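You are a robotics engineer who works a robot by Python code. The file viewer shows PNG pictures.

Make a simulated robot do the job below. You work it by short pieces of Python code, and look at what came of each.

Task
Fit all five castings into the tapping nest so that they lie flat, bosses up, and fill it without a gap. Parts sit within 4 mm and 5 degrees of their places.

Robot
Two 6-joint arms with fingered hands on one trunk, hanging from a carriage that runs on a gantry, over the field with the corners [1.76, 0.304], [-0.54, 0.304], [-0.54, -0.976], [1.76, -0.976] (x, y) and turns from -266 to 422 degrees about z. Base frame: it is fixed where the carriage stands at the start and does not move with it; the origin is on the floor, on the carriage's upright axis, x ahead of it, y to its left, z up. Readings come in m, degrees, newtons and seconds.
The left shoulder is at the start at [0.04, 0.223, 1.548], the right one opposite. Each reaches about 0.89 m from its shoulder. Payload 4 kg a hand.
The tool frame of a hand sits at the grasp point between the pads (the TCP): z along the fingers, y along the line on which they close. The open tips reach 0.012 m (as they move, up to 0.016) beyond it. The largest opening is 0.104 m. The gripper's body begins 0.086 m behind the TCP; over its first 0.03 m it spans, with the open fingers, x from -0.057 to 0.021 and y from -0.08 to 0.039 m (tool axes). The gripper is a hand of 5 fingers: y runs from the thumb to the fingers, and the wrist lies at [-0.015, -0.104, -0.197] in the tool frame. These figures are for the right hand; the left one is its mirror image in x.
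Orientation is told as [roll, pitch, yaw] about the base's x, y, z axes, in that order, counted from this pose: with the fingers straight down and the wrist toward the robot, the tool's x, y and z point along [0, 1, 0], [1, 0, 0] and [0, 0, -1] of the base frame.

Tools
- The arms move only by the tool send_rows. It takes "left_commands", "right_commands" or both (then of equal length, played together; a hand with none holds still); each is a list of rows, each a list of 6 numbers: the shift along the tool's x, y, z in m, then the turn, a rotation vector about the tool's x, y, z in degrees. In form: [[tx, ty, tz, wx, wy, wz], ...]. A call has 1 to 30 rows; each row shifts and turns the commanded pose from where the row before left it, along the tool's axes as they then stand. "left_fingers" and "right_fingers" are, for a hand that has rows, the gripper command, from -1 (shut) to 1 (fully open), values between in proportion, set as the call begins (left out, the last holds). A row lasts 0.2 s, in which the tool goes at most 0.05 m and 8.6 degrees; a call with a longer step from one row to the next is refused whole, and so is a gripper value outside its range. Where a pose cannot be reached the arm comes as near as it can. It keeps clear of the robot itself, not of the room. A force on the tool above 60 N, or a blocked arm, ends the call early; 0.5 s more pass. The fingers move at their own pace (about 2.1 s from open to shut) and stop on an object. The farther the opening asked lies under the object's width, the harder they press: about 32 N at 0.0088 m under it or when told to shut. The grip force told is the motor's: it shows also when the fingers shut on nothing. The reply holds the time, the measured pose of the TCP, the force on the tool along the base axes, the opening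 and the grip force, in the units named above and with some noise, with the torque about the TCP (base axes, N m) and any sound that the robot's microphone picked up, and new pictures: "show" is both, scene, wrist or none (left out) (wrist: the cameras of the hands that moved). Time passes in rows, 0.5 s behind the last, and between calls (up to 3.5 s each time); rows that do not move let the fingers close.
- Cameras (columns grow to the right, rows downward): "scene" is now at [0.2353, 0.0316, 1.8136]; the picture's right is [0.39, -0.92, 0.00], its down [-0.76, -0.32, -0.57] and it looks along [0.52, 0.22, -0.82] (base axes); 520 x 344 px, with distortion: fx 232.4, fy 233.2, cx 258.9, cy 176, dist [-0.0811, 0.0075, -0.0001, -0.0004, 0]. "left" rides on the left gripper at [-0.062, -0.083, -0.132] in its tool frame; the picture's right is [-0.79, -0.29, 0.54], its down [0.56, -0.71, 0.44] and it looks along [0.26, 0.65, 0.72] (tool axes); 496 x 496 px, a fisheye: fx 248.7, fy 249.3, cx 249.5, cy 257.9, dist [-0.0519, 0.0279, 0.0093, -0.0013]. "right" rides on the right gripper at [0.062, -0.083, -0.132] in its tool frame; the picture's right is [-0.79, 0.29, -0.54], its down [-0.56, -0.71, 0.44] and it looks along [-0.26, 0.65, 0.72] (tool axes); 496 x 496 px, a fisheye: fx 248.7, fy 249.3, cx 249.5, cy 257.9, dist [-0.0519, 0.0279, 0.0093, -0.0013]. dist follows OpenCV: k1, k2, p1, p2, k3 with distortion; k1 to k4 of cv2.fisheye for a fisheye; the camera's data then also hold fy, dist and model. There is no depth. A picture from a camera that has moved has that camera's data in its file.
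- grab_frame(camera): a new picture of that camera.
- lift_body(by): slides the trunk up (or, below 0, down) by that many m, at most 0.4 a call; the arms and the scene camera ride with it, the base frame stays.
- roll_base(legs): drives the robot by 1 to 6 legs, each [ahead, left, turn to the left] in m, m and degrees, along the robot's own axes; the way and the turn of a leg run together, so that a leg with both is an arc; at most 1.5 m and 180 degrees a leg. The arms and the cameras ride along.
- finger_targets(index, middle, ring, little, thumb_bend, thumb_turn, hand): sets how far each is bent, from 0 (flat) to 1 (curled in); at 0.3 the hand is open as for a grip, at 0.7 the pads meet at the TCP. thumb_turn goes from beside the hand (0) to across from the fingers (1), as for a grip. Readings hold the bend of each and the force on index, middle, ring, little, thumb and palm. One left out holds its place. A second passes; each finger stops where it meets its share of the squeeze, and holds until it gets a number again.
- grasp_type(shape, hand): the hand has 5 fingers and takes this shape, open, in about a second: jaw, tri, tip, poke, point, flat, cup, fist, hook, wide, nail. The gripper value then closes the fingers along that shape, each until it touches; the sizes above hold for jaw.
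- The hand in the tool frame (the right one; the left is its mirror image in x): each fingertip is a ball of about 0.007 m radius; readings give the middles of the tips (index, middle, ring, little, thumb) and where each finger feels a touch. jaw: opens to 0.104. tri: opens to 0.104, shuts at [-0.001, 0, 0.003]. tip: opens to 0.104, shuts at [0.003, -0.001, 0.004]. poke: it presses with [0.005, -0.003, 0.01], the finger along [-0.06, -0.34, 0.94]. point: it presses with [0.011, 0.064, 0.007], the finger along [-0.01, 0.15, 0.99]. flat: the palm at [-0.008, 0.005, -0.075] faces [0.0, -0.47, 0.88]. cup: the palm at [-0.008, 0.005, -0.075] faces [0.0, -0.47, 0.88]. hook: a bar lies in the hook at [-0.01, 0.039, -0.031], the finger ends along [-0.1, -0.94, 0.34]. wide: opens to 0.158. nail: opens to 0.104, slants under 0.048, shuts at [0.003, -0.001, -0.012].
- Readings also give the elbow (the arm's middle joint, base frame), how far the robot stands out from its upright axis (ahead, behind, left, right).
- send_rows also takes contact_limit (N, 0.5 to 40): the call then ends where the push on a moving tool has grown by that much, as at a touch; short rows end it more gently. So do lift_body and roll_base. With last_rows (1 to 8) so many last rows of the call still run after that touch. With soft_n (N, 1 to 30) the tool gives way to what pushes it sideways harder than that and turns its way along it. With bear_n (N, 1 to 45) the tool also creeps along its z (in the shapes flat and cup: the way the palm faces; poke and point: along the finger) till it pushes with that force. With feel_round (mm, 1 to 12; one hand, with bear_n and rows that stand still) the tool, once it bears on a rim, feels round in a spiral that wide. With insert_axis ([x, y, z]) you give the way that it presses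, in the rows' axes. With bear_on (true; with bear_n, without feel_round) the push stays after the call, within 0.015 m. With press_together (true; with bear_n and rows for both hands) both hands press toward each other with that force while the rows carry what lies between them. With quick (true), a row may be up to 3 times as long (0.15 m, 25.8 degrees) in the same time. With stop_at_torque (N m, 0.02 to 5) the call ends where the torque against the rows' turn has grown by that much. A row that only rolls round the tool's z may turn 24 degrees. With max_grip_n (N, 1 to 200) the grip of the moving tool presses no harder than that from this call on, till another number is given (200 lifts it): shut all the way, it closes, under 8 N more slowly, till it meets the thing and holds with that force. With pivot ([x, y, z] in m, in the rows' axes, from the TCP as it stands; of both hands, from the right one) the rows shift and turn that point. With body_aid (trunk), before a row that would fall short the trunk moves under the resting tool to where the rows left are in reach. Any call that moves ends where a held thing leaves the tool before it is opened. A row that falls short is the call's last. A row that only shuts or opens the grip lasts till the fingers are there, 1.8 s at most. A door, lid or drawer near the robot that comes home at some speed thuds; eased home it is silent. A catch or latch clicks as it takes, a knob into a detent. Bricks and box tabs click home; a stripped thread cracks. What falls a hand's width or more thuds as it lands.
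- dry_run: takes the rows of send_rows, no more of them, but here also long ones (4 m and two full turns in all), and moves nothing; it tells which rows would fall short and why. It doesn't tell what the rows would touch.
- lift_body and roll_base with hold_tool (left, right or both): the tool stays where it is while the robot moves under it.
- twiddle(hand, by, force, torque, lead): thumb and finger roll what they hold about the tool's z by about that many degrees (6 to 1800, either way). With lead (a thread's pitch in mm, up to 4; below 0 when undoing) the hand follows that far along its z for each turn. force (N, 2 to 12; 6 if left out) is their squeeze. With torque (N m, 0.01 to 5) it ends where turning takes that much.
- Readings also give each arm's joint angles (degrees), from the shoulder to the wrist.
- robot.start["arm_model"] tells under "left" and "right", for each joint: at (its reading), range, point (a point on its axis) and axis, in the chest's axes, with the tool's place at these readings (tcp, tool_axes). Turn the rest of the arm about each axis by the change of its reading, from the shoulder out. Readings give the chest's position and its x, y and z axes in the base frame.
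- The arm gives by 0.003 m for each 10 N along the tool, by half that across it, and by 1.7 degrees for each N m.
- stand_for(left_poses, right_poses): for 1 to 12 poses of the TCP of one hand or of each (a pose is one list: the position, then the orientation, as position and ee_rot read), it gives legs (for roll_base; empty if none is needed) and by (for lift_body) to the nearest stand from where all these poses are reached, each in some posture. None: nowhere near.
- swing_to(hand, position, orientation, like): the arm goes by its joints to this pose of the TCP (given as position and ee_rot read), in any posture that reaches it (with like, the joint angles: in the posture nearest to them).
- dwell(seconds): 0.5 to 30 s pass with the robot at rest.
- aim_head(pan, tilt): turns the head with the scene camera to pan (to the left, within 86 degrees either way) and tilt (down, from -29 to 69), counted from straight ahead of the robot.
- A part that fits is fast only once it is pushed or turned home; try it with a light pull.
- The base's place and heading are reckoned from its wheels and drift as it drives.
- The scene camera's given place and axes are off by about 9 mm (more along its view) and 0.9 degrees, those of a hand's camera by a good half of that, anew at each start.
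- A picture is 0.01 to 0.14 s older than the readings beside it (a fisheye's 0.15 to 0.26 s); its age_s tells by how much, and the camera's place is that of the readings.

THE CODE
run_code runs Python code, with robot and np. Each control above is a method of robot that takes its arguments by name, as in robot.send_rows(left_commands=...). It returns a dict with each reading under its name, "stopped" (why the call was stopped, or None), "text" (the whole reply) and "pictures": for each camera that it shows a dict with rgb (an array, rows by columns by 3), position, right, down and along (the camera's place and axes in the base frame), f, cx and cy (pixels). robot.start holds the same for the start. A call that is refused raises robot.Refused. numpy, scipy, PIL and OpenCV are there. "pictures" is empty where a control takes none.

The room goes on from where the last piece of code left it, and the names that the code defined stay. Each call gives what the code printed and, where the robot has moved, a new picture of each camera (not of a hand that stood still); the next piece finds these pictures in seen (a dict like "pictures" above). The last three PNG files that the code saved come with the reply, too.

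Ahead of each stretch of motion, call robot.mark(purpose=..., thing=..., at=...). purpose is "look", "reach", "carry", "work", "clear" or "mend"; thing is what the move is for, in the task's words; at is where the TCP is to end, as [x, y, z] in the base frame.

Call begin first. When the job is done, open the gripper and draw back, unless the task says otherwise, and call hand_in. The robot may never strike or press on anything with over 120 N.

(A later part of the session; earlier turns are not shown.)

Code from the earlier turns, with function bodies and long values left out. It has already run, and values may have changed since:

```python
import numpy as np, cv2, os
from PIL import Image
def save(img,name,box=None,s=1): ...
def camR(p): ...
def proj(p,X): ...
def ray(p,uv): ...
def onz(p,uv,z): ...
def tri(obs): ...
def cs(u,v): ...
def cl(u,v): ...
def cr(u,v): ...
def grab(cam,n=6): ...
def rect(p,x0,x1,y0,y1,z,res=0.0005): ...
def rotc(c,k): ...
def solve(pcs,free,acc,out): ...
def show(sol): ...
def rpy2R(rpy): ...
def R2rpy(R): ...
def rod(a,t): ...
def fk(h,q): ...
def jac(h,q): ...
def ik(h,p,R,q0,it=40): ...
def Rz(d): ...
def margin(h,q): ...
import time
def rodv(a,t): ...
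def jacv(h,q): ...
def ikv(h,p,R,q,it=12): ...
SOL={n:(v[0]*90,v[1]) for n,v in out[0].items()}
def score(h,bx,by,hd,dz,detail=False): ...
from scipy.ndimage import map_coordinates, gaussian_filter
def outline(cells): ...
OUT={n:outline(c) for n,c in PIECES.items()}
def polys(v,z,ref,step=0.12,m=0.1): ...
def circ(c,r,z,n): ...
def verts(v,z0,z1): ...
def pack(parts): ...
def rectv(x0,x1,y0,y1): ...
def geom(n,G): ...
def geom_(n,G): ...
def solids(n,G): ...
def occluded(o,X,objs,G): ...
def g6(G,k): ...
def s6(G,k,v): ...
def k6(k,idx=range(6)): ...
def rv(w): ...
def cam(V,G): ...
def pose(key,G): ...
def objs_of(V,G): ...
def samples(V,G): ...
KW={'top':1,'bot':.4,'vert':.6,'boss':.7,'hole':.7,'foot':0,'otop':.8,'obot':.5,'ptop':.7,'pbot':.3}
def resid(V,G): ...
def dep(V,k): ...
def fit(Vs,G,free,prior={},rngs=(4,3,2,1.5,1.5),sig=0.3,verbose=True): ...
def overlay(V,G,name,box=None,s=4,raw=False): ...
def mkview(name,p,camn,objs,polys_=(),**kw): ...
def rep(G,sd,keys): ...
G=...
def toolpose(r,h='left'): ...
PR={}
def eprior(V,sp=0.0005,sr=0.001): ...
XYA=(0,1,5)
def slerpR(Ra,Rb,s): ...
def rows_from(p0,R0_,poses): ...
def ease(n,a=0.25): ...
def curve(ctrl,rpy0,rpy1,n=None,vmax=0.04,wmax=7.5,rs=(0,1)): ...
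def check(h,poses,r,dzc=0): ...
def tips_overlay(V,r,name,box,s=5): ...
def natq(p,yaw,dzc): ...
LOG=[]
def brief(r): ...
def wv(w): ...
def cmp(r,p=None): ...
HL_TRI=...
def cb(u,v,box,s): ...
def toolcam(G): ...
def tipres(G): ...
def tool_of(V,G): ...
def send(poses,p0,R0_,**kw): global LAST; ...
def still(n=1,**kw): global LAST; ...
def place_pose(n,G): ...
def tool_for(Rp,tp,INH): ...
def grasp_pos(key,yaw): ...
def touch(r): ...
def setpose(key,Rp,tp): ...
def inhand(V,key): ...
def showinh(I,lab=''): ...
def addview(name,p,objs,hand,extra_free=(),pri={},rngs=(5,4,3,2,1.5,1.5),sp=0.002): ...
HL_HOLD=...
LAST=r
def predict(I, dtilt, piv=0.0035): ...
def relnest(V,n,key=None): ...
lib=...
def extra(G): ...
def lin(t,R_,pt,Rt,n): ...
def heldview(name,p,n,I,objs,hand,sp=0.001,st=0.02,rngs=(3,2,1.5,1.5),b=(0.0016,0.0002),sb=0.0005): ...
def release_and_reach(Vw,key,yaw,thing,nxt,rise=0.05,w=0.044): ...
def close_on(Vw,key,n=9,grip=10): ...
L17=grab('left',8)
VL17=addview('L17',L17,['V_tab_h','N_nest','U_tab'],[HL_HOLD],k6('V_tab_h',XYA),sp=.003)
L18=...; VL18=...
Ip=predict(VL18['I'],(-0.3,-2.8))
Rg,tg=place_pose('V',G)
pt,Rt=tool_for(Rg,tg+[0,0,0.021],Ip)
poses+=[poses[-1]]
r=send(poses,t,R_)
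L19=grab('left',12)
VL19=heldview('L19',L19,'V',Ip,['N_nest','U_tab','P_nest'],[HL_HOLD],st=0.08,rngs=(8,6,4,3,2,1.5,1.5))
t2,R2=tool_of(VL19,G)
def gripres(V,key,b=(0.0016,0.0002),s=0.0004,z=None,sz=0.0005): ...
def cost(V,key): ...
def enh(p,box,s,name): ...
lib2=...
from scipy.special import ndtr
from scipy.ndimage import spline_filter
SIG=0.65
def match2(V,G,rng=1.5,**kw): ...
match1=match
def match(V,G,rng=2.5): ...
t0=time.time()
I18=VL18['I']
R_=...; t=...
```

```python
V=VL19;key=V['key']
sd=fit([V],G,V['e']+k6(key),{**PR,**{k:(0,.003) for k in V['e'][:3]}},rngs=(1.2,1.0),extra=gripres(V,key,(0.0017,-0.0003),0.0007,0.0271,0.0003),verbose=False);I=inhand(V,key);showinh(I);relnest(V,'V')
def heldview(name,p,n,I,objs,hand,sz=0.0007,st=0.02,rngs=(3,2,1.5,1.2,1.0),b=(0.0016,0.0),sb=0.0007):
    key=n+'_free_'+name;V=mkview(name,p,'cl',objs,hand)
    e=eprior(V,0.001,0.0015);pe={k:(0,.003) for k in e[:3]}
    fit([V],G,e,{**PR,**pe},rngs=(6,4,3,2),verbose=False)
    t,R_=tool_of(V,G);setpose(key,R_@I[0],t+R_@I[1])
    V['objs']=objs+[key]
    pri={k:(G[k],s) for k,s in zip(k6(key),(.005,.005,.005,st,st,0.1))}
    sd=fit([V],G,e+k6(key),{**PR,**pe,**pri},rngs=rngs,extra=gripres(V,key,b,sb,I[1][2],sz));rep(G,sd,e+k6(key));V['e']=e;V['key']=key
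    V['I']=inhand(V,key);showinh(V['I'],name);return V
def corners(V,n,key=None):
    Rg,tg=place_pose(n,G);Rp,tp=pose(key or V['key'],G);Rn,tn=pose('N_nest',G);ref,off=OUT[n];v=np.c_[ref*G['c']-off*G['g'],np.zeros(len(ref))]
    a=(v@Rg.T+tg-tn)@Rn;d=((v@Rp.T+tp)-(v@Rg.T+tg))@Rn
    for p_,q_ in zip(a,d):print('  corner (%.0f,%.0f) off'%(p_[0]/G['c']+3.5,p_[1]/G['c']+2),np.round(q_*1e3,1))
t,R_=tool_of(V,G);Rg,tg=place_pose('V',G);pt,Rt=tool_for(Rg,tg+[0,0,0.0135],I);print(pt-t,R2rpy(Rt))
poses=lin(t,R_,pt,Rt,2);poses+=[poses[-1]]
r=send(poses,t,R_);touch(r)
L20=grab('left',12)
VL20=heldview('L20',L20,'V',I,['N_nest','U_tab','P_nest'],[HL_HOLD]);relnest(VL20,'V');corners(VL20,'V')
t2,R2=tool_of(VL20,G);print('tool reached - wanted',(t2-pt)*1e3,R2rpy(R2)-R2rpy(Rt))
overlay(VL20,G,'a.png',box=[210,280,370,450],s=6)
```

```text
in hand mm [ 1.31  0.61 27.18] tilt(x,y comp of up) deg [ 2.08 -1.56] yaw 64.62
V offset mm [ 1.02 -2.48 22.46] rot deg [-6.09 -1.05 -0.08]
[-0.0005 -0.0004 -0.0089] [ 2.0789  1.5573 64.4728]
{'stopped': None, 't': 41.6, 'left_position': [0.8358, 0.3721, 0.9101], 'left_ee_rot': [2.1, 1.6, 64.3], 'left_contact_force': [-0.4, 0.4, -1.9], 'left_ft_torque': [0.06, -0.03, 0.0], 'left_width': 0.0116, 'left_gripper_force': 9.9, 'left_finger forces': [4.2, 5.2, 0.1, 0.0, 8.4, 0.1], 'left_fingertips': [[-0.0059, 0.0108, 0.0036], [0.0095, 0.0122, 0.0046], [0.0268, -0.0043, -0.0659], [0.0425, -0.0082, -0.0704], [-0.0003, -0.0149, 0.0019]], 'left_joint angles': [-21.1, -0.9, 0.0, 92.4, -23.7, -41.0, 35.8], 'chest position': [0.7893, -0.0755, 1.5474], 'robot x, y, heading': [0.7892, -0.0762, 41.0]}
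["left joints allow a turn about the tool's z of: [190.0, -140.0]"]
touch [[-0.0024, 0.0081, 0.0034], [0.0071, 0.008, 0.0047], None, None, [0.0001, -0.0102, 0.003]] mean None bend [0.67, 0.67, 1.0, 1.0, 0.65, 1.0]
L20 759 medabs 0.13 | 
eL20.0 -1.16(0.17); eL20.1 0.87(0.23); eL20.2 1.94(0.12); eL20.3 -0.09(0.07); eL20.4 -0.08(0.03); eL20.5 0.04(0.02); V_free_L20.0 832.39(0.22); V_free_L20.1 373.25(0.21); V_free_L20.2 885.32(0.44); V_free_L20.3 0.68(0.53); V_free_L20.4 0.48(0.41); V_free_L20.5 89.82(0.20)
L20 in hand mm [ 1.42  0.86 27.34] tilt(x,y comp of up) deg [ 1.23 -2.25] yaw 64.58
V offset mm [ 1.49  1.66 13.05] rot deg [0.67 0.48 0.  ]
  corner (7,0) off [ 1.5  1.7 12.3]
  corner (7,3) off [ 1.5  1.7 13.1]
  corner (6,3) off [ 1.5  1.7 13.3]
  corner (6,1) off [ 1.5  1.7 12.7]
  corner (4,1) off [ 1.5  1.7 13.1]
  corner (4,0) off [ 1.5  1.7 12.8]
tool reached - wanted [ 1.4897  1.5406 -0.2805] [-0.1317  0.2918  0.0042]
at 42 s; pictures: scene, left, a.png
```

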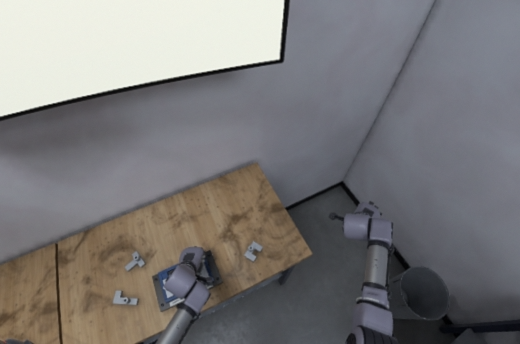

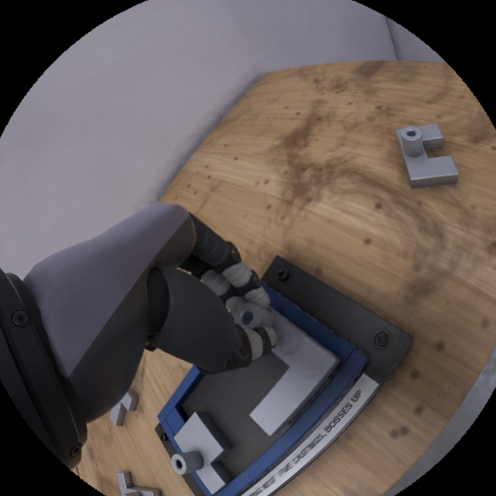

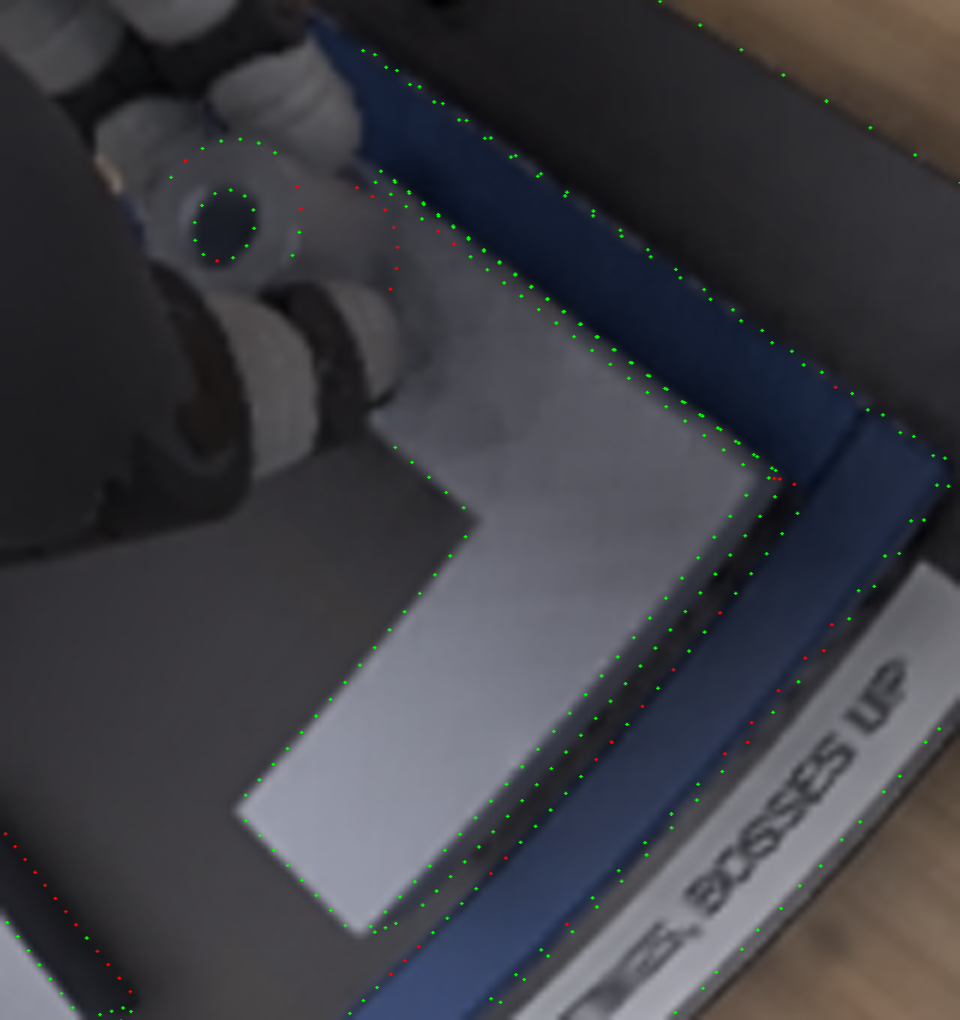

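```python
print('ages',L20['age_s'],seen['left']['age_s'],'diff seen-grab',np.abs(seen['left']['rgb'].astype(float)-L20['rgbf'])[280:450,210:370].mean())
def dwell(s=0.5):
    global LAST
    r=robot.dwell(seconds=s);brief(r);touch(r);LAST=r;LOG.append(r);return r
r=dwell(0.5)
L21=grab('left',12);print('diff',np.abs(L21['rgbf']-L20['rgbf'])[280:450,210:370].mean());cmp(r,L21)
VL21=heldview('L21',L21,'V',VL20['I'],['N_nest','U_tab','P_nest'],[HL_HOLD]);relnest(VL21,'V');corners(VL21,'V')
t2,R2=tool_of(VL21,G);print('tool reached - wanted',(t2-pt)*1e3,R2rpy(R2)-R2rpy(Rt))
overlay(VL21,G,'a.png',box=[210,280,370,450],s=6)
```

```text
ages 0.206 0.206 diff seen-grab 1.2555392102079064
{'stopped': None, 't': 42.1, 'left_position': [0.8356, 0.3724, 0.9103], 'left_ee_rot': [2.1, 1.6, 64.3], 'left_contact_force': [-0.6, 1.3, -1.9], 'left_ft_torque': [0.0, -0.03, 0.0], 'left_width': 0.0116, 'left_gripper_force': 9.8, 'left_finger forces': [4.3, 5.2, 0.0, 0.0, 8.3, 0.0], 'left_fingertips': [[-0.0059, 0.0108, 0.0036], [0.0095, 0.0122, 0.0046], [0.0268, -0.0043, -0.0659], [0.0425, -0.0082, -0.0704], [-0.0003, -0.0149, 0.0019]], 'left_joint angles': [-21.2, -0.9, 0.0, 92.4, -23.7, -41.0, 35.8], 'chest position': [0.7893, -0.0754, 1.5474], 'robot x, y, heading': [0.7892, -0.0762, 41.0]}
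touch [[-0.0035, 0.0081, 0.004], [0.0061, 0.0084, 0.0048], None, None, [-0.0005, -0.0102, 0.0027]] mean [0.04, 0.0, -1.33] bend [0.67, 0.67, 1.0, 1.0, 0.65, 1.0]
diff 2.4481556
read [0.8356 0.3724 0.9103] fk-read [-0.8 -1.3 -0.6] [-0.02  0.12  0.04] cam-read [-0.3 -0.5  0.8] [-0.04  0.2   0.14]
L21 759 medabs 0.14 | 
eL21.0 -1.47(0.23); eL21.1 -0.20(0.22); eL21.2 -0.46(0.12); eL21.3 0.02(0.07); eL21.4 -0.02(0.04); eL21.5 0.01(0.02); V_free_L21.0 831.49(0.24); V_free_L21.1 373.00(0.21); V_free_L21.2 883.23(0.44); V_free_L21.3 1.21(0.53); V_free_L21.4 0.81(0.43); V_free_L21.5 89.92(0.21)
L21 in hand mm [ 1.65  0.93 27.46] tilt(x,y comp of up) deg [ 0.79 -2.51] yaw 64.43
V offset mm [ 0.58  1.41 10.96] rot deg [1.21 0.82 0.1 ]
  corner (7,0) off [0.7 1.4 9.5]
  corner (7,3) off [ 0.6  1.4 11. ]
  corner (6,3) off [ 0.6  1.4 11.4]
  corner (6,1) off [ 0.6  1.4 10.3]
  corner (4,1) off [ 0.6  1.3 11. ]
  corner (4,0) off [ 0.7  1.3 10.5]
tool reached - wanted [ 0.8005  1.0715 -2.2647] [-0.0336  0.2115 -0.0255]
at 42 s; pictures: scene, a.png
```

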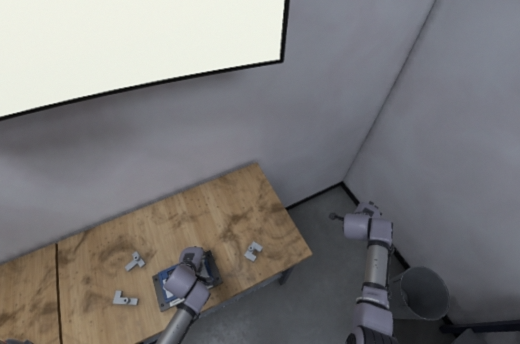

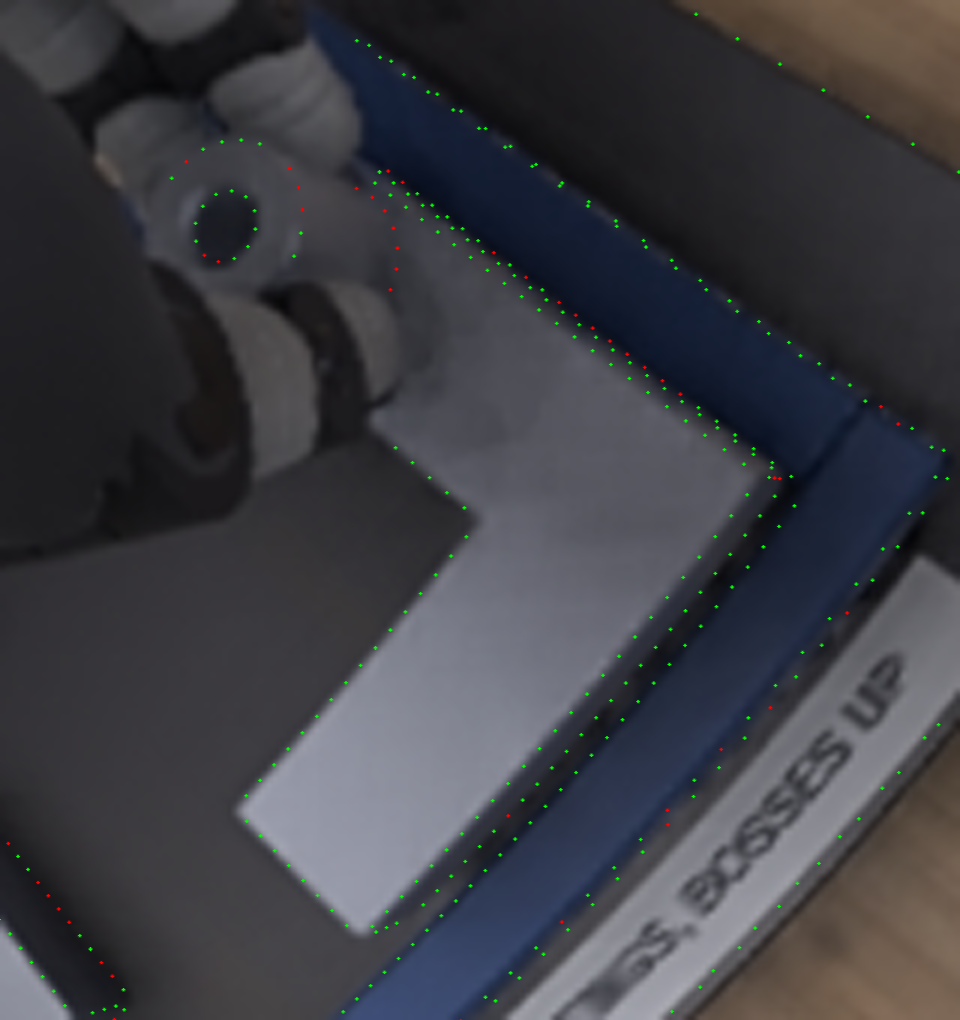

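```python
t,R_=tool_of(VL21,G);p1=t+[-0.0005,-0.0014,0.0]
poses=[(p1,R_),(p1+[0,0,-0.002],R_),(p1+[0,0,-0.005],R_),(p1+[0.0007,0,-0.008],R_),(p1+[0.0007,0,-0.0105],R_),(p1+[0.0007,0,-0.012],R_)]
r=send(poses,t,R_,contact_limit=3);touch(r)
L22=grab('left',12)
VL22=heldview('L22',L22,'V',VL21['I'],['N_nest','U_tab','P_nest'],[HL_HOLD]);relnest(VL22,'V');corners(VL22,'V')
t2,R2=tool_of(VL22,G);print('tool reached - wanted',(t2-poses[-1][0])*1e3,R2rpy(R2)-R2rpy(R_))
overlay(VL22,G,'a.png',box=[210,280,370,450],s=6)
```

```text
{'stopped': None, 't': 43.6, 'left_position': [0.8345, 0.3718, 0.8985], 'left_ee_rot': [2.3, 1.7, 64.3], 'left_contact_force': [-1.4, 0.3, 0.0], 'left_ft_torque': [0.02, -0.01, 0.01], 'left_width': 0.0115, 'left_gripper_force': 9.5, 'left_finger forces': [4.2, 5.0, 0.0, 0.0, 8.4, 0.0], 'left_fingertips': [[-0.0059, 0.0108, 0.0036], [0.0095, 0.0122, 0.0046], [0.0268, -0.0043, -0.0659], [0.0425, -0.0082, -0.0704], [-0.0003, -0.0149, 0.0019]], 'left_joint angles': [-20.6, -0.9, 0.0, 89.6, -24.7, -39.1, 37.2], 'chest position': [0.7892, -0.0754, 1.5474], 'robot x, y, heading': [0.7892, -0.0762, 41.0]}
["left joints allow a turn about the tool's z of: [190.0, -140.0]"]
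touch [[-0.0039, 0.0085, 0.004], [0.0058, 0.0081, 0.0046], None, None, [0.0001, -0.0098, 0.0033]] mean None bend [0.67, 0.67, 1.0, 1.0, 0.65, 1.0]
L22 699 medabs 0.13 | 
eL22.0 -0.70(0.19); eL22.1 -1.61(0.21); eL22.2 0.71(0.11); eL22.3 0.05(0.07); eL22.4 0.02(0.04); eL22.5 -0.02(0.02); V_free_L22.0 831.48(0.30); V_free_L22.1 371.34(0.32); V_free_L22.2 873.48(0.44); V_free_L22.3 0.83(0.72); V_free_L22.4 0.80(0.48); V_free_L22.5 89.90(0.24)
L22 in hand mm [ 1.46  0.79 27.35] tilt(x,y comp of up) deg [ 1.04 -2.12] yaw 64.46
V offset mm [ 0.58 -0.25  1.21] rot deg [0.83 0.8  0.08]
  corner (7,0) off [ 0.7 -0.2  0.2]
  corner (7,3) off [ 0.6 -0.2  1.2]
  corner (6,3) off [ 0.6 -0.3  1.5]
  corner (6,1) off [ 0.6 -0.3  0.8]
  corner (4,1) off [ 0.6 -0.3  1.5]
  corner (4,0) off [ 0.7 -0.3  1.2]
tool reached - wanted [-0.3123 -0.0955  2.141 ] [ 0.0785 -0.06   -0.0104]
at 44 s; pictures: scene, left, a.png
```

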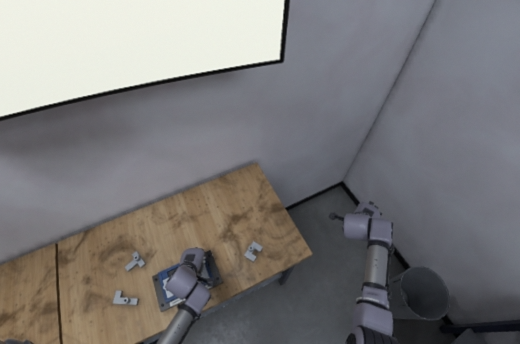

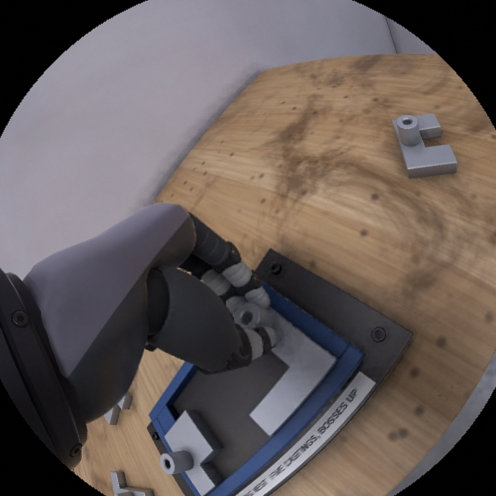

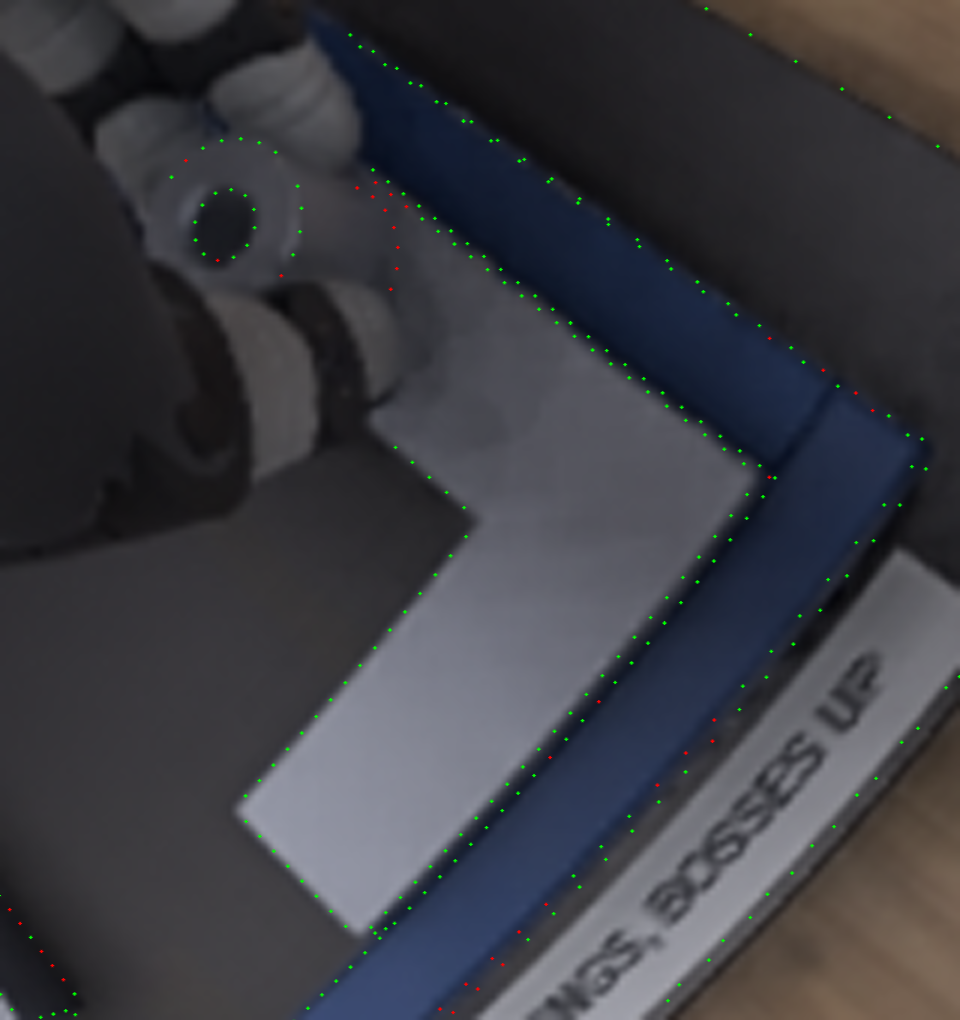

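```python
s6(G,'V_nest',[G['V_free_L22.0'],G['V_free_L22.1'],0,0,0,G['V_free_L22.5']])
tc=toolcam(G);mask=VL22['mask']
def viewq(n,relyaw):
    R_=rpy2R([0,0,0]);Rp=R_.T@Rz(relyaw);tp=np.array([0.0015,0,0.028]);Pl,Tl,kind=geom(n,G);X=Pl@Rp.T+tp
    uv=proj(tc,X);ui=np.clip(np.round(uv).astype(int),0,495);vis=mask[ui[:,1],ui[:,0]]&~occluded(tc['position'],X,{n:(Rp,tp)},G)&(kind=='top')
    tg=proj(tc,X+1e-4*Tl@Rp.T)-uv;tg/=np.linalg.norm(tg,axis=1)[:,None];nn=np.c_[-tg[:,1],tg[:,0]]
    J=np.stack([((proj(tc,X+1e-5*d)-uv)*nn).sum(1)/1e-5 for d in(Rp[:,0],Rp[:,1],np.cross(Rp[:,2],X-tp))],1)[vis]
    sd=np.sqrt(np.diag(np.linalg.inv(J.T@J/0.5**2+np.eye(3))));return int(vis.sum()),round(float(np.degrees(sd[2])),2)
for n,ys in(('T',range(90,211,15)),('L',range(130,201,10)),('U',range(-60,21,10))):
    a=np.degrees(G[n+'_tab.5']);d=(SOL[n][0]-a+180)%360-180;pp=pose(n+'_tab',G)[1];pl=place_pose(n,G)[1]
    for y in ys:
        o=[natq(p+[0,0,z],yy,0) for p,yy in((pp,y),(pl,y+d)) for z in(0.028,0.08)]
        print(n,y,round(y+d),viewq(n,a-y),[bool(x[0]) for x in o],[tuple(x[2].tolist()) for x in o])
```

```text
T 90 -19 (36, 0.21) [True, True, True, True] [(38.526, 0.057), (30.71, 0.074), (36.072, 0.082), (30.041, 0.078)]
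T 105 -4 (27, 0.35) [True, True, True, True] [(41.166, 0.079), (34.247, 0.096), (32.241, 0.073), (26.2, 0.074)]
T 120 11 (37, 0.2) [True, True, True, True] [(44.852, 0.098), (38.676, 0.113), (29.489, 0.07), (23.757, 0.078)]
T 135 26 (35, 0.24) [True, True, True, True] [(46.942, 0.11), (43.602, 0.116), (28.028, 0.073), (22.728, 0.089)]
T 150 41 (32, 0.25) [True, True, True, True] [(43.489, 0.111), (34.03, 0.114), (27.694, 0.073), (22.776, 0.095)]
T 165 56 (27, 0.35) [True, True, True, True] [(35.547, 0.102), (25.66, 0.108), (28.128, 0.055), (23.611, 0.079)]
T 180 71 (26, 0.55) [True, True, True, True] [(29.269, 0.089), (18.841, 0.1), (26.866, 0.054), (25.172, 0.074)]
T 195 86 (28, 0.5) [True, True, True, True] [(24.846, 0.074), (13.718, 0.09), (23.546, 0.066), (22.753, 0.08)]
T 210 101 (47, 0.21) [True, True, True, True] [(18.687, 0.056), (10.368, 0.078), (20.539, 0.081), (19.244, 0.09)]
L 130 -23 (36, 0.14) [True, True, True, True] [(23.999, 0.097), (17.154, 0.107), (47.025, 0.086), (40.715, 0.085)]
L 140 -13 (43, 0.13) [True, True, True, True] [(26.495, 0.108), (19.999, 0.112), (43.703, 0.078), (37.229, 0.075)]
L 150 -3 (50, 0.13) [True, True, True, True] [(29.071, 0.116), (22.845, 0.11), (40.715, 0.07), (34.202, 0.069)]
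L 160 7 (58, 0.13) [True, True, True, True] [(31.644, 0.12), (25.598, 0.107), (38.205, 0.065), (31.82, 0.067)]
L 170 17 (64, 0.13) [True, True, True, True] [(33.248, 0.12), (25.449, 0.103), (36.349, 0.064), (30.251, 0.07)]
L 180 27 (64, 0.14) [True, True, True, True] [(26.754, 0.118), (20.539, 0.099), (35.178, 0.066), (29.434, 0.077)]
L 190 37 (64, 0.14) [True, True, True, True] [(19.754, 0.114), (15.803, 0.095), (34.641, 0.07), (29.239, 0.086)]
L 200 47 (62, 0.15) [True, True, True, True] [(12.345, 0.11), (7.155, 0.091), (34.609, 0.071), (29.533, 0.09)]
U -60 89 (37, 0.33) [True, True, True, True] [(21.202, 0.042), (20.882, 0.084), (20.419, 0.075), (19.11, 0.088)]
U -50 99 (43, 0.31) [True, True, True, True] [(21.641, 0.062), (21.351, 0.096), (18.699, 0.084), (17.146, 0.094)]
U -40 109 (44, 0.3) [True, True, True, True] [(21.735, 0.077), (21.414, 0.106), (17.283, 0.093), (15.613, 0.101)]
U -30 119 (44, 0.29) [True, True, True, True] [(21.416, 0.089), (21.002, 0.115), (16.241, 0.102), (14.555, 0.108)]
U -20 129 (44, 0.28) [True, True, True, True] [(20.638, 0.098), (20.068, 0.118), (15.607, 0.11), (13.987, 0.116)]
U -10 139 (48, 0.22) [True, True, True, True] [(19.387, 0.103), (18.607, 0.118), (15.385, 0.117), (13.892, 0.123)]
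U 0 149 (54, 0.17) [True, True, True, True] [(17.699, 0.103), (16.665, 0.117), (15.558, 0.123), (14.236, 0.129)]
U 10 159 (57, 0.16) [True, True, True, True] [(15.654, 0.099), (14.339, 0.113), (16.096, 0.126), (14.971, 0.134)]
U 20 169 (64, 0.16) [True, True, True, True] [(13.425, 0.091), (11.81, 0.108), (16.964, 0.126), (12.156, 0.137)]
at 44 s; pictures: none, as the robot has not moved
```

```python
def release(Vw,n,thing,others,w=0.044):
    t,R_=tool_of(Vw,G)
    p1=[(t,R_),(t,R_),(t+[0,0,0.004],R_),(t+[0,0,0.016],R_),(t+[0,0,0.03],R_)];p1+=[p1[-1]]*2
    robot.mark(purpose='clear',thing=thing,at=p1[-1][0].tolist())
    r=send(p1,t,R_,left_fingers=wv(w));touch(r)
    name='R'+n;p=grab('left',10)
    V=addview(name,p,[n+'_nest']+others,[HL_TRI],k6(n+'_nest',XYA),rngs=(6,4,3,2,1.5,1.2),sp=.003);relnest(V,n,n+'_nest')
    return V,r
def reach(Vw,key,yaw,thing,others,rise=0.04):
    up,R_=tool_of(Vw,G);tg=grasp_pos(key,yaw)+[0,0,0.0015]
    poses=curve([up,up+[0,0,rise],[tg[0],tg[1],up[2]+rise],tg+[0,0,0.05],tg],R2rpy(R_),[0,0,yaw],vmax=0.036,wmax=8.2,rs=(0,0.85));poses+=[poses[-1]]*3
    check('left',poses,LAST)
    robot.mark(purpose='reach',thing=thing,at=tg.tolist())
    r=send(poses,up,R_);touch(r)
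    V=addview('G'+key[0],grab('left',8),[key]+others,[HL_TRI],rngs=(6,4,3,2,1.5,1.2),sp=.003)
    t2,R2=tool_of(V,G);print('tool reached - wanted',(t2-tg)*1e3,'boss in tool',(pose(key,G)[1]-t2)@R2)
    return V,r
VRV,r=release(VL22,'V','V-shaped casting',['N_nest','U_tab','P_nest'])
overlay(VRV,G,'b.png',box=[170,256,410,496],s=4)
if r['stopped'] is None and abs(G['V_nest.0']-G['V_free_L22.0'])<0.002:
    VGT,r=reach(VRV,'T_tab',128,'T-shaped casting',['N_nest','P_nest','V_nest','L_tab'])
    overlay(VGT,G,'a.png',box=[170,230,410,470],s=4)
```

```text
{'stopped': None, 't': 46.4, 'left_position': [0.8333, 0.3709, 0.9284], 'left_ee_rot': [2.0, 1.3, 64.4], 'left_contact_force': [0.4, 0.1, 0.1], 'left_ft_torque': [0.0, 0.02, 0.02], 'left_width': 0.0438, 'left_gripper_force': 0.1, 'left_finger forces': [0.0, 0.0, 0.0, 0.0, 0.1, 0.0], 'left_fingertips': [[-0.0076, 0.0291, 0.0032], [0.0098, 0.0291, 0.0041], [0.0264, -0.008, -0.0549], [0.0424, -0.0096, -0.0619], [0.0001, -0.0298, 0.0027]], 'left_joint angles': [-22.4, -1.1, 0.0, 96.8, -22.8, -43.6, 34.2], 'chest position': [0.7893, -0.0754, 1.5474], 'robot x, y, heading': [0.7892, -0.0762, 41.0]}
["left joints allow a turn about the tool's z of: [170.0, -140.0]"]
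touch None mean [0.01, 0.26, 0.58] bend [0.53, 0.53, 0.95, 0.96, 0.53, 1.0]
RV 782 medabs 0.14 | 
eRV.0 -1.52(0.20); eRV.1 -0.75(0.18); eRV.2 -0.39(0.10); eRV.3 0.00(0.05); eRV.4 -0.01(0.03); eRV.5 -0.03(0.02); V_nest.0 831.63(0.14); V_nest.1 371.62(0.12); V_nest.5 89.84(0.17)
V offset mm [0.73 0.03 0.  ] rot deg [0.   0.   0.03]
left n 15 ok True min margin 22.2 sv 0.089 maxstep 9.3 end q [-19.  25.  74. -16. -58. 104.]
{'stopped': None, 't': 49.5, 'left_position': [0.6014, 0.5112, 0.8914], 'left_ee_rot': [0.0, 0.1, 128.2], 'left_contact_force': [-0.5, 0.4, 0.3], 'left_ft_torque': [0.0, 0.0, -0.01], 'left_width': 0.0438, 'left_gripper_force': 0.0, 'left_finger forces': [0.1, 0.0, 0.0, 0.0, 0.0, 0.0], 'left_fingertips': [[-0.0076, 0.0291, 0.0032], [0.0098, 0.0291, 0.0041], [0.0264, -0.008, -0.0549], [0.0424, -0.0096, -0.0619], [0.0001, -0.0298, 0.0027]], 'left_joint angles': [-19.3, 24.8, 0.0, 74.6, -15.9, -58.0, 104.0], 'chest position': [0.7893, -0.0754, 1.5474], 'robot x, y, heading': [0.7892, -0.0762, 41.0]}
["left joints allow a turn about the tool's z of: [60.0, -110.0]"]
touch None mean [0.06, 0.43, -0.22] bend [0.53, 0.53, 0.95, 0.96, 0.53, 1.0]
GT 300 medabs 0.18 | 
eGT.0 -1.94(0.20); eGT.1 0.00(0.22); eGT.2 0.52(0.25); eGT.3 0.00(0.05); eGT.4 0.03(0.05); eGT.5 0.02(0.04)
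tool reached - wanted [ 0.4104 -0.9853  1.2116] boss in tool [0.0011 0.0014 0.0307]
at 50 s; pictures: scene, left, b.png, a.png
```

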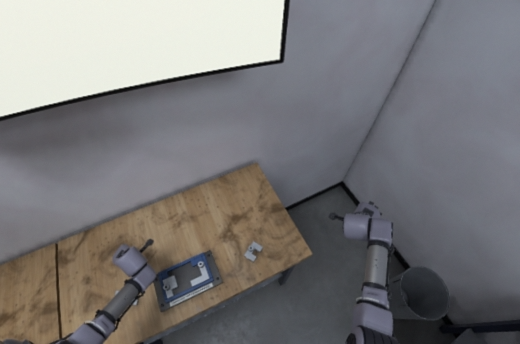

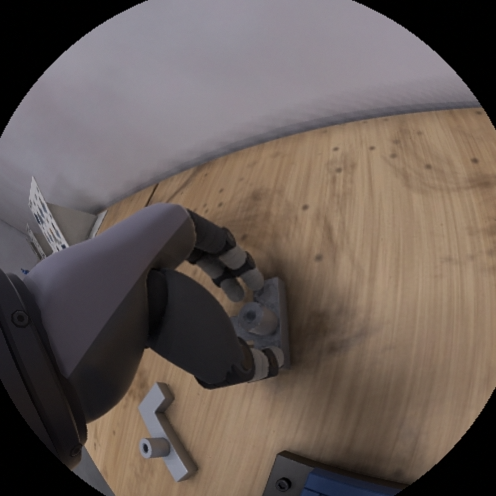

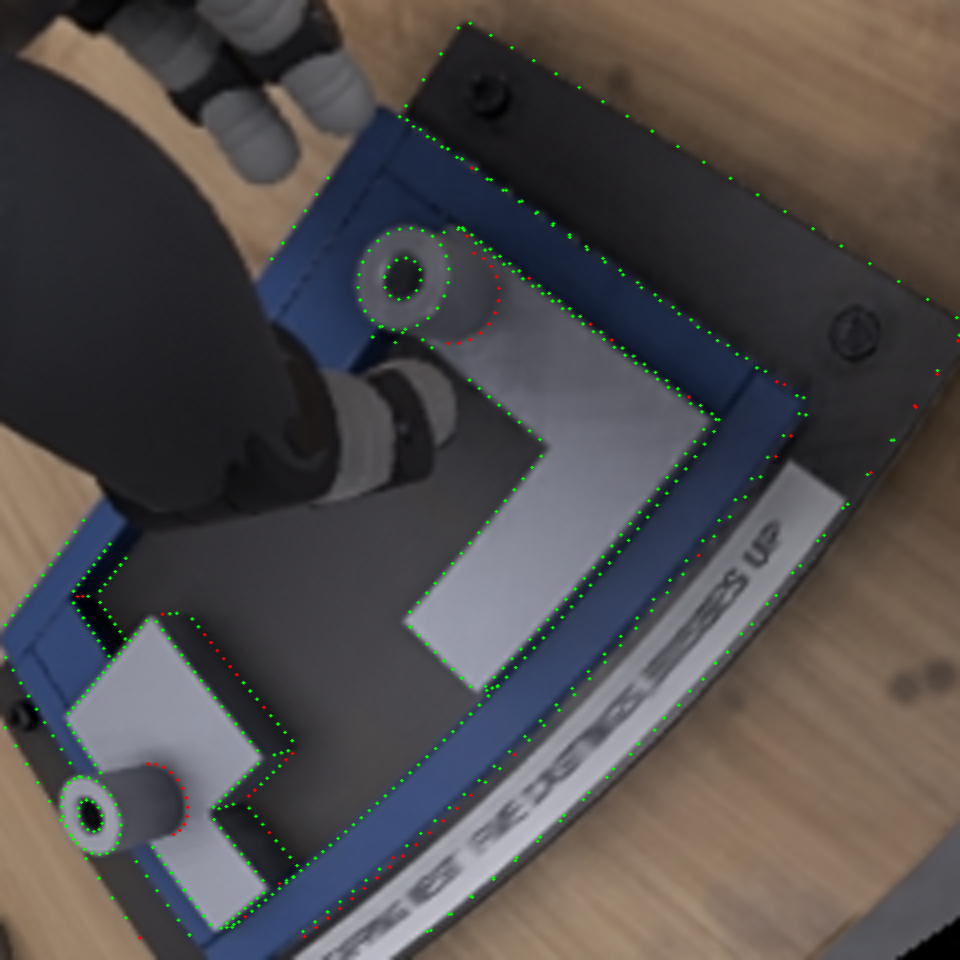

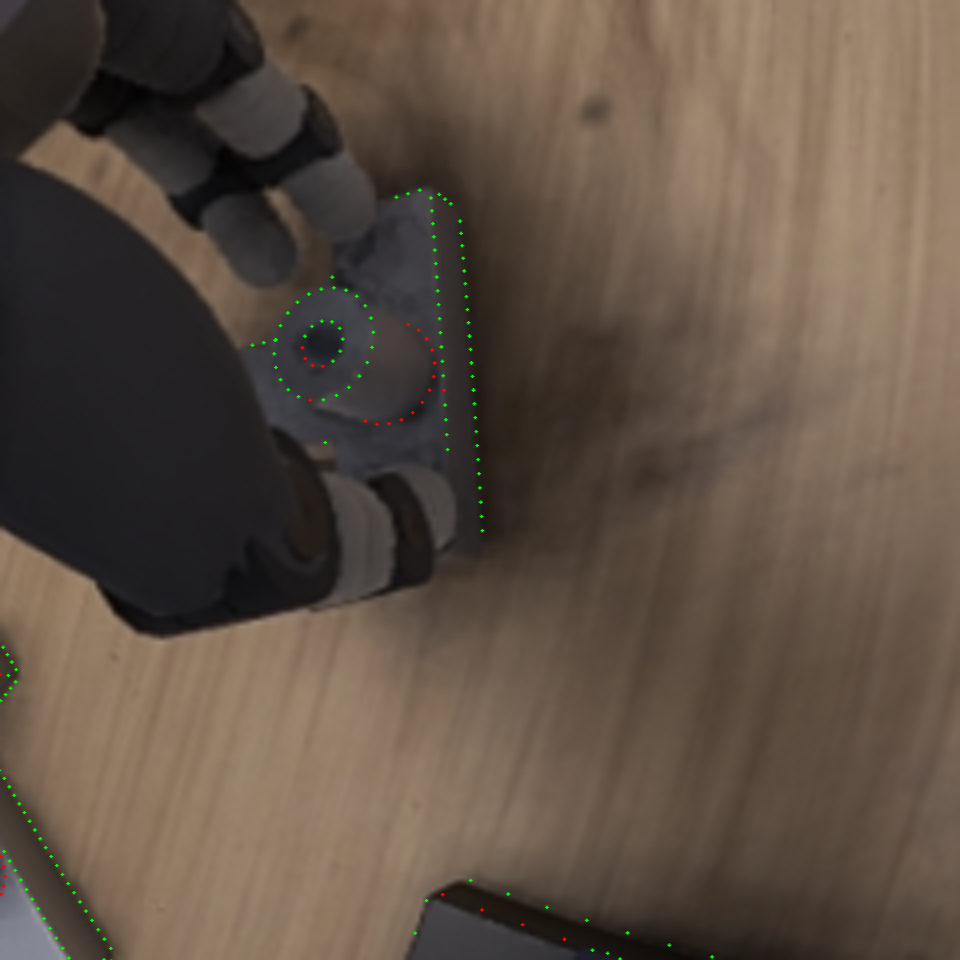

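```python
ZG=0.0272
r=close_on(VGT,'T_tab',n=10)
s6(G,'T_tab_h',g6(G,'T_tab'))
HL_HOLD2=[(0,268),(25,268),(150,198),(195,202),(238,236),(258,266),(271,294),(270,307),(258,307),(252,301),(238,304),(234,318),(244,330),(262,325),(273,329),(277,343),(271,354),(250,367),(205,378),(150,355),(125,400),(92,430),(80,496),(0,496)]
VHT=addview('HT',grab('left',12),['T_tab_h','N_nest','L_tab'],[HL_HOLD2],k6('T_tab_h',XYA),sp=.003,rngs=(4,3,2,1.5,1.2));I0=inhand(VHT,'T_tab_h');showinh(I0)
overlay(VHT,G,'b.png',box=[200,255,330,385],s=7)
Image.fromarray(enh(VHT['p'],[200,255,330,385],7,'')).save('a.png')
```

```text
shift [-0.2558  1.1725  3.5046]
{'stopped': None, 't': 52.0, 'left_position': [0.6009, 0.5111, 0.8875], 'left_ee_rot': [0.0, 0.1, 128.2], 'left_contact_force': [-0.1, -0.2, 0.0], 'left_ft_torque': [0.03, -0.03, 0.03], 'left_width': 0.0128, 'left_gripper_force': 8.1, 'left_finger forces': [2.7, 3.3, 0.0, 0.0, 5.6, 0.0], 'left_fingertips': [[-0.0063, 0.0115, 0.0044], [0.0096, 0.0118, 0.0043], [0.0257, -0.0067, -0.061], [0.0425, -0.0092, -0.0675], [-0.0006, -0.0153, 0.0025]], 'left_joint angles': [-18.7, 24.6, 0.0, 73.1, -16.2, -57.0, 104.1], 'chest position': [0.7893, -0.0755, 1.5474], 'robot x, y, heading': [0.7892, -0.0762, 41.0]}
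["left joints allow a turn about the tool's z of: [60.0, -100.0]"]
touch [[-0.0034, 0.008, 0.0037], [0.0059, 0.008, 0.0042], None, None, [0.0011, -0.0083, 0.0028]] mean [-0.06, -0.01, 0.0] bend [0.66, 0.67, 0.99, 1.0, 0.64, 1.0]
HT 304 medabs 0.13 | 
eHT.0 -1.12(0.37); eHT.1 0.41(0.30); eHT.2 1.25(0.35); eHT.3 0.00(0.05); eHT.4 0.03(0.05); eHT.5 0.02(0.05); T_tab_h.0 598.69(0.27); T_tab_h.1 511.79(0.29); T_tab_h.5 19.37(0.32)
 in hand mm [ 1.52  0.23 26.45] tilt(x,y comp of up) deg [-0.15 -0.25] yaw -161.13
at 52 s; pictures: scene, left, b.png, a.png
```

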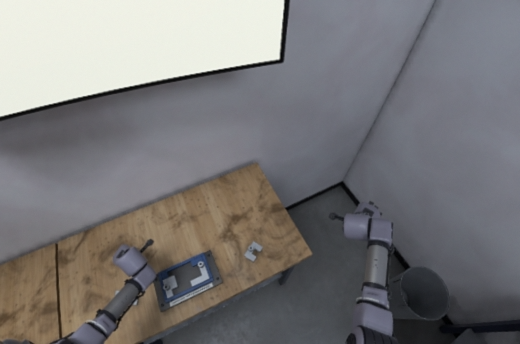

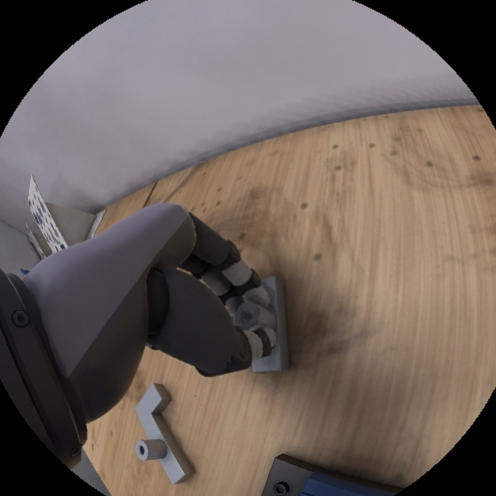

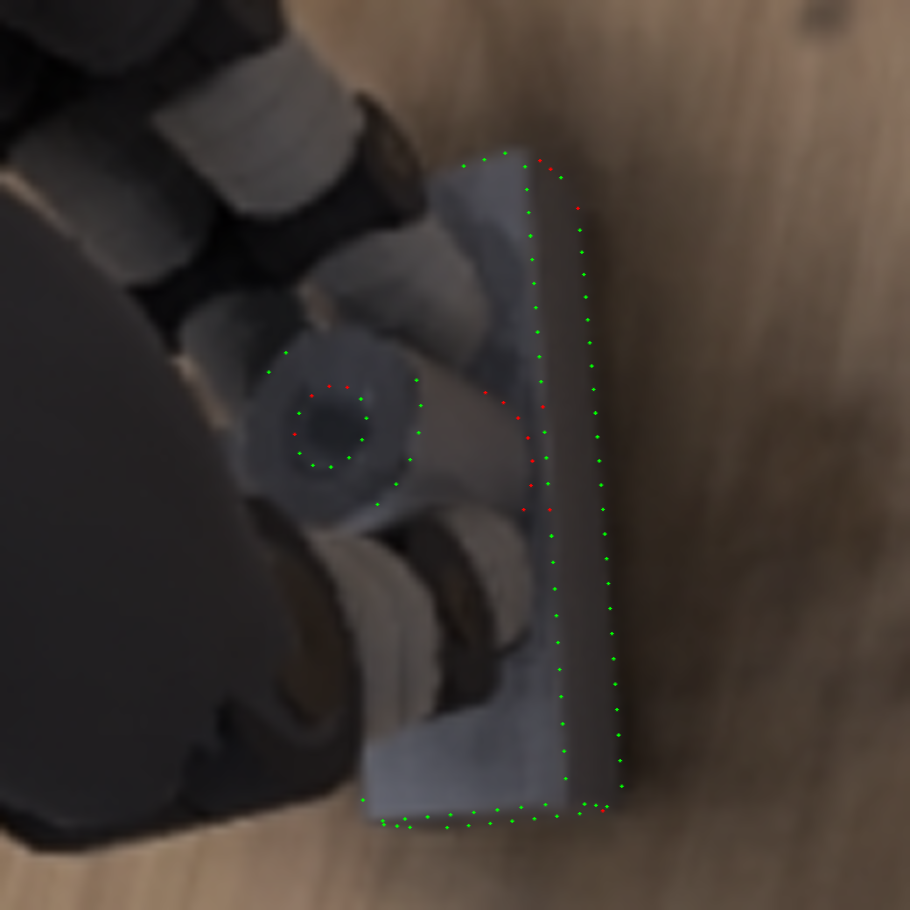

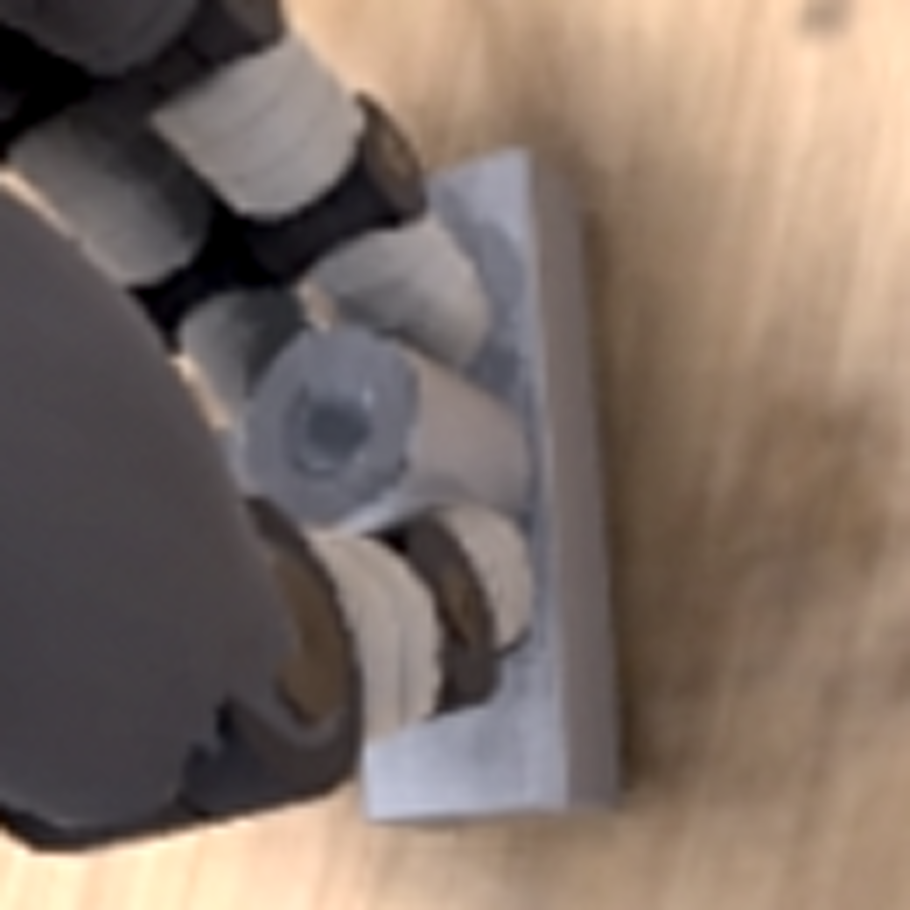

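```python
def carry(Vw,n,Ip,thing,hover=0.022,top=0.962,go=True):
    t,R_=tool_of(Vw,G);Rg,tg=place_pose(n,G);pt,Rt=tool_for(Rg,tg+[0,0,hover],Ip)
    a=np.array([t[0],t[1],top+0.01]);b=np.array([pt[0],pt[1],top+0.01])
    ra,rb=R2rpy(R_),R2rpy(Rt)
    if ra[2]<-139:ra[2]+=360
    poses=[(t+[0,0,0.004],R_)]+curve([t+[0,0,0.004],a,a,b,b,b,pt],ra,rb,vmax=0.03,wmax=8.2,rs=(0.06,0.88));poses+=[poses[-1]]*3
    check('left',poses,LAST)
    # clearance of the carried part from bosses in the nest
    Pl=geom(n,G)[0];Pl=Pl[Pl[:,2]<1e-6];worst=(9,)
    for i in range(len(poses)-1):
      for s in(0,.25,.5,.75):
        p=poses[i][0]*(1-s)+poses[i+1][0]*s;R=slerpR(poses[i][1],poses[i+1][1],s);X=(Pl@Ip[0].T+Ip[1])@R.T+p
        for k in OBST:
            c=pose(k,G)[1];d=np.maximum(np.hypot(*(X[:,:2]-c[:2]).T)-0.01,X[:,2]-c[2]-0.035).min();worst=min(worst,(d,k,i))
    print('least clearance',worst)
    if not go or worst[0]<0.003:return None,None
    robot.mark(purpose='carry',thing=thing,at=(pt-[0,0,hover]).tolist())
    r=send(poses,t,R_);touch(r);return r,(pt,Rt)
OBST=['P_nest','V_nest','L_tab','U_tab']
Ip=predict(I0,(2.5,0.8));Ip=(Ip[0],Ip[1]+[0,0,0.0005])
r,W=carry(VHT,'T',Ip,'T-shaped casting into the tapping nest')
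if r is not None:
    VT1=heldview('T1',grab('left',12),'T',Ip,['N_nest','P_nest','V_nest','U_tab'],[HL_HOLD2],st=0.06,sz=0.001,rngs=(5,4,3,2,1.5,1.2,1.0));relnest(VT1,'T');corners(VT1,'T')
    overlay(VT1,G,'b.png',box=[200,240,360,400],s=6);Image.fromarray(enh(VT1['p'],[200,240,360,400],6,'')).save('a.png')
```

```text
left n 23 ok True min margin 19.8 sv 0.067 maxstep 14.3 end q [-41.  21. 108.  32. -30. -27.]
least clearance (np.float64(0.009911146572608524), 'P_nest', 17)
{'stopped': None, 't': 56.7, 'left_position': [0.7359, 0.3224, 0.9201], 'left_ee_rot': [2.4, -0.1, 18.7], 'left_contact_force': [-0.2, 0.1, -1.5], 'left_ft_torque': [0.0, -0.01, -0.02], 'left_width': 0.0132, 'left_gripper_force': 10.2, 'left_finger forces': [4.5, 5.0, 0.0, 0.0, 8.1, 0.0], 'left_fingertips': [[-0.0075, 0.0118, 0.0033], [0.0095, 0.0105, 0.0033], [0.0264, -0.0039, -0.0657], [0.0431, -0.0072, -0.0715], [0.0002, -0.0143, 0.0017]], 'left_joint angles': [-40.1, 20.3, 0.0, 107.5, 31.9, -30.9, -27.2], 'chest position': [0.7893, -0.0755, 1.5474], 'robot x, y, heading': [0.7892, -0.0762, 41.0]}
["left joints allow a turn about the tool's z of: [150.0, -190.0]"]
touch [[-0.003, 0.0093, 0.0039], [0.0056, 0.0081, 0.0043], None, None, [0.0001, -0.0083, 0.0031]] mean [-0.4, 0.41, -1.25] bend [0.67, 0.67, 1.0, 1.0, 0.64, 1.0]
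T1 709 medabs 0.15 | 
eT1.0 -2.11(0.19); eT1.1 -0.95(0.25); eT1.2 -1.10(0.28); eT1.3 -0.01(0.08); eT1.4 -0.08(0.05); eT1.5 0.05(0.04); T_free_T1.0 733.82(0.26); T_free_T1.1 321.94(0.31); T_free_T1.2 893.25(0.56); T_free_T1.3 -4.44(0.67); T_free_T1.4 -0.04(0.57); T_free_T1.5 -90.55(0.45)
T1 in hand mm [-1.27 -0.57 26.4 ] tilt(x,y comp of up) deg [6.64 1.55] yaw -160.74
T offset mm [-1.05 -2.03 20.97] rot deg [-4.44 -0.07 -0.37]
  corner (2,3) off [-0.7 -2.1 16.4]
  corner (2,1) off [-1.  -2.  20.1]
  corner (1,1) off [-1.  -1.8 20. ]
  corner (1,0) off [-1.1 -1.8 21.8]
  corner (4,0) off [-1.1 -2.2 21.9]
  corner (4,1) off [-1.  -2.3 20.1]
  corner (3,1) off [-1.  -2.1 20.1]
  corner (3,3) off [-0.7 -2.3 16.4]
at 57 s; pictures: scene, left, b.png, a.png
```

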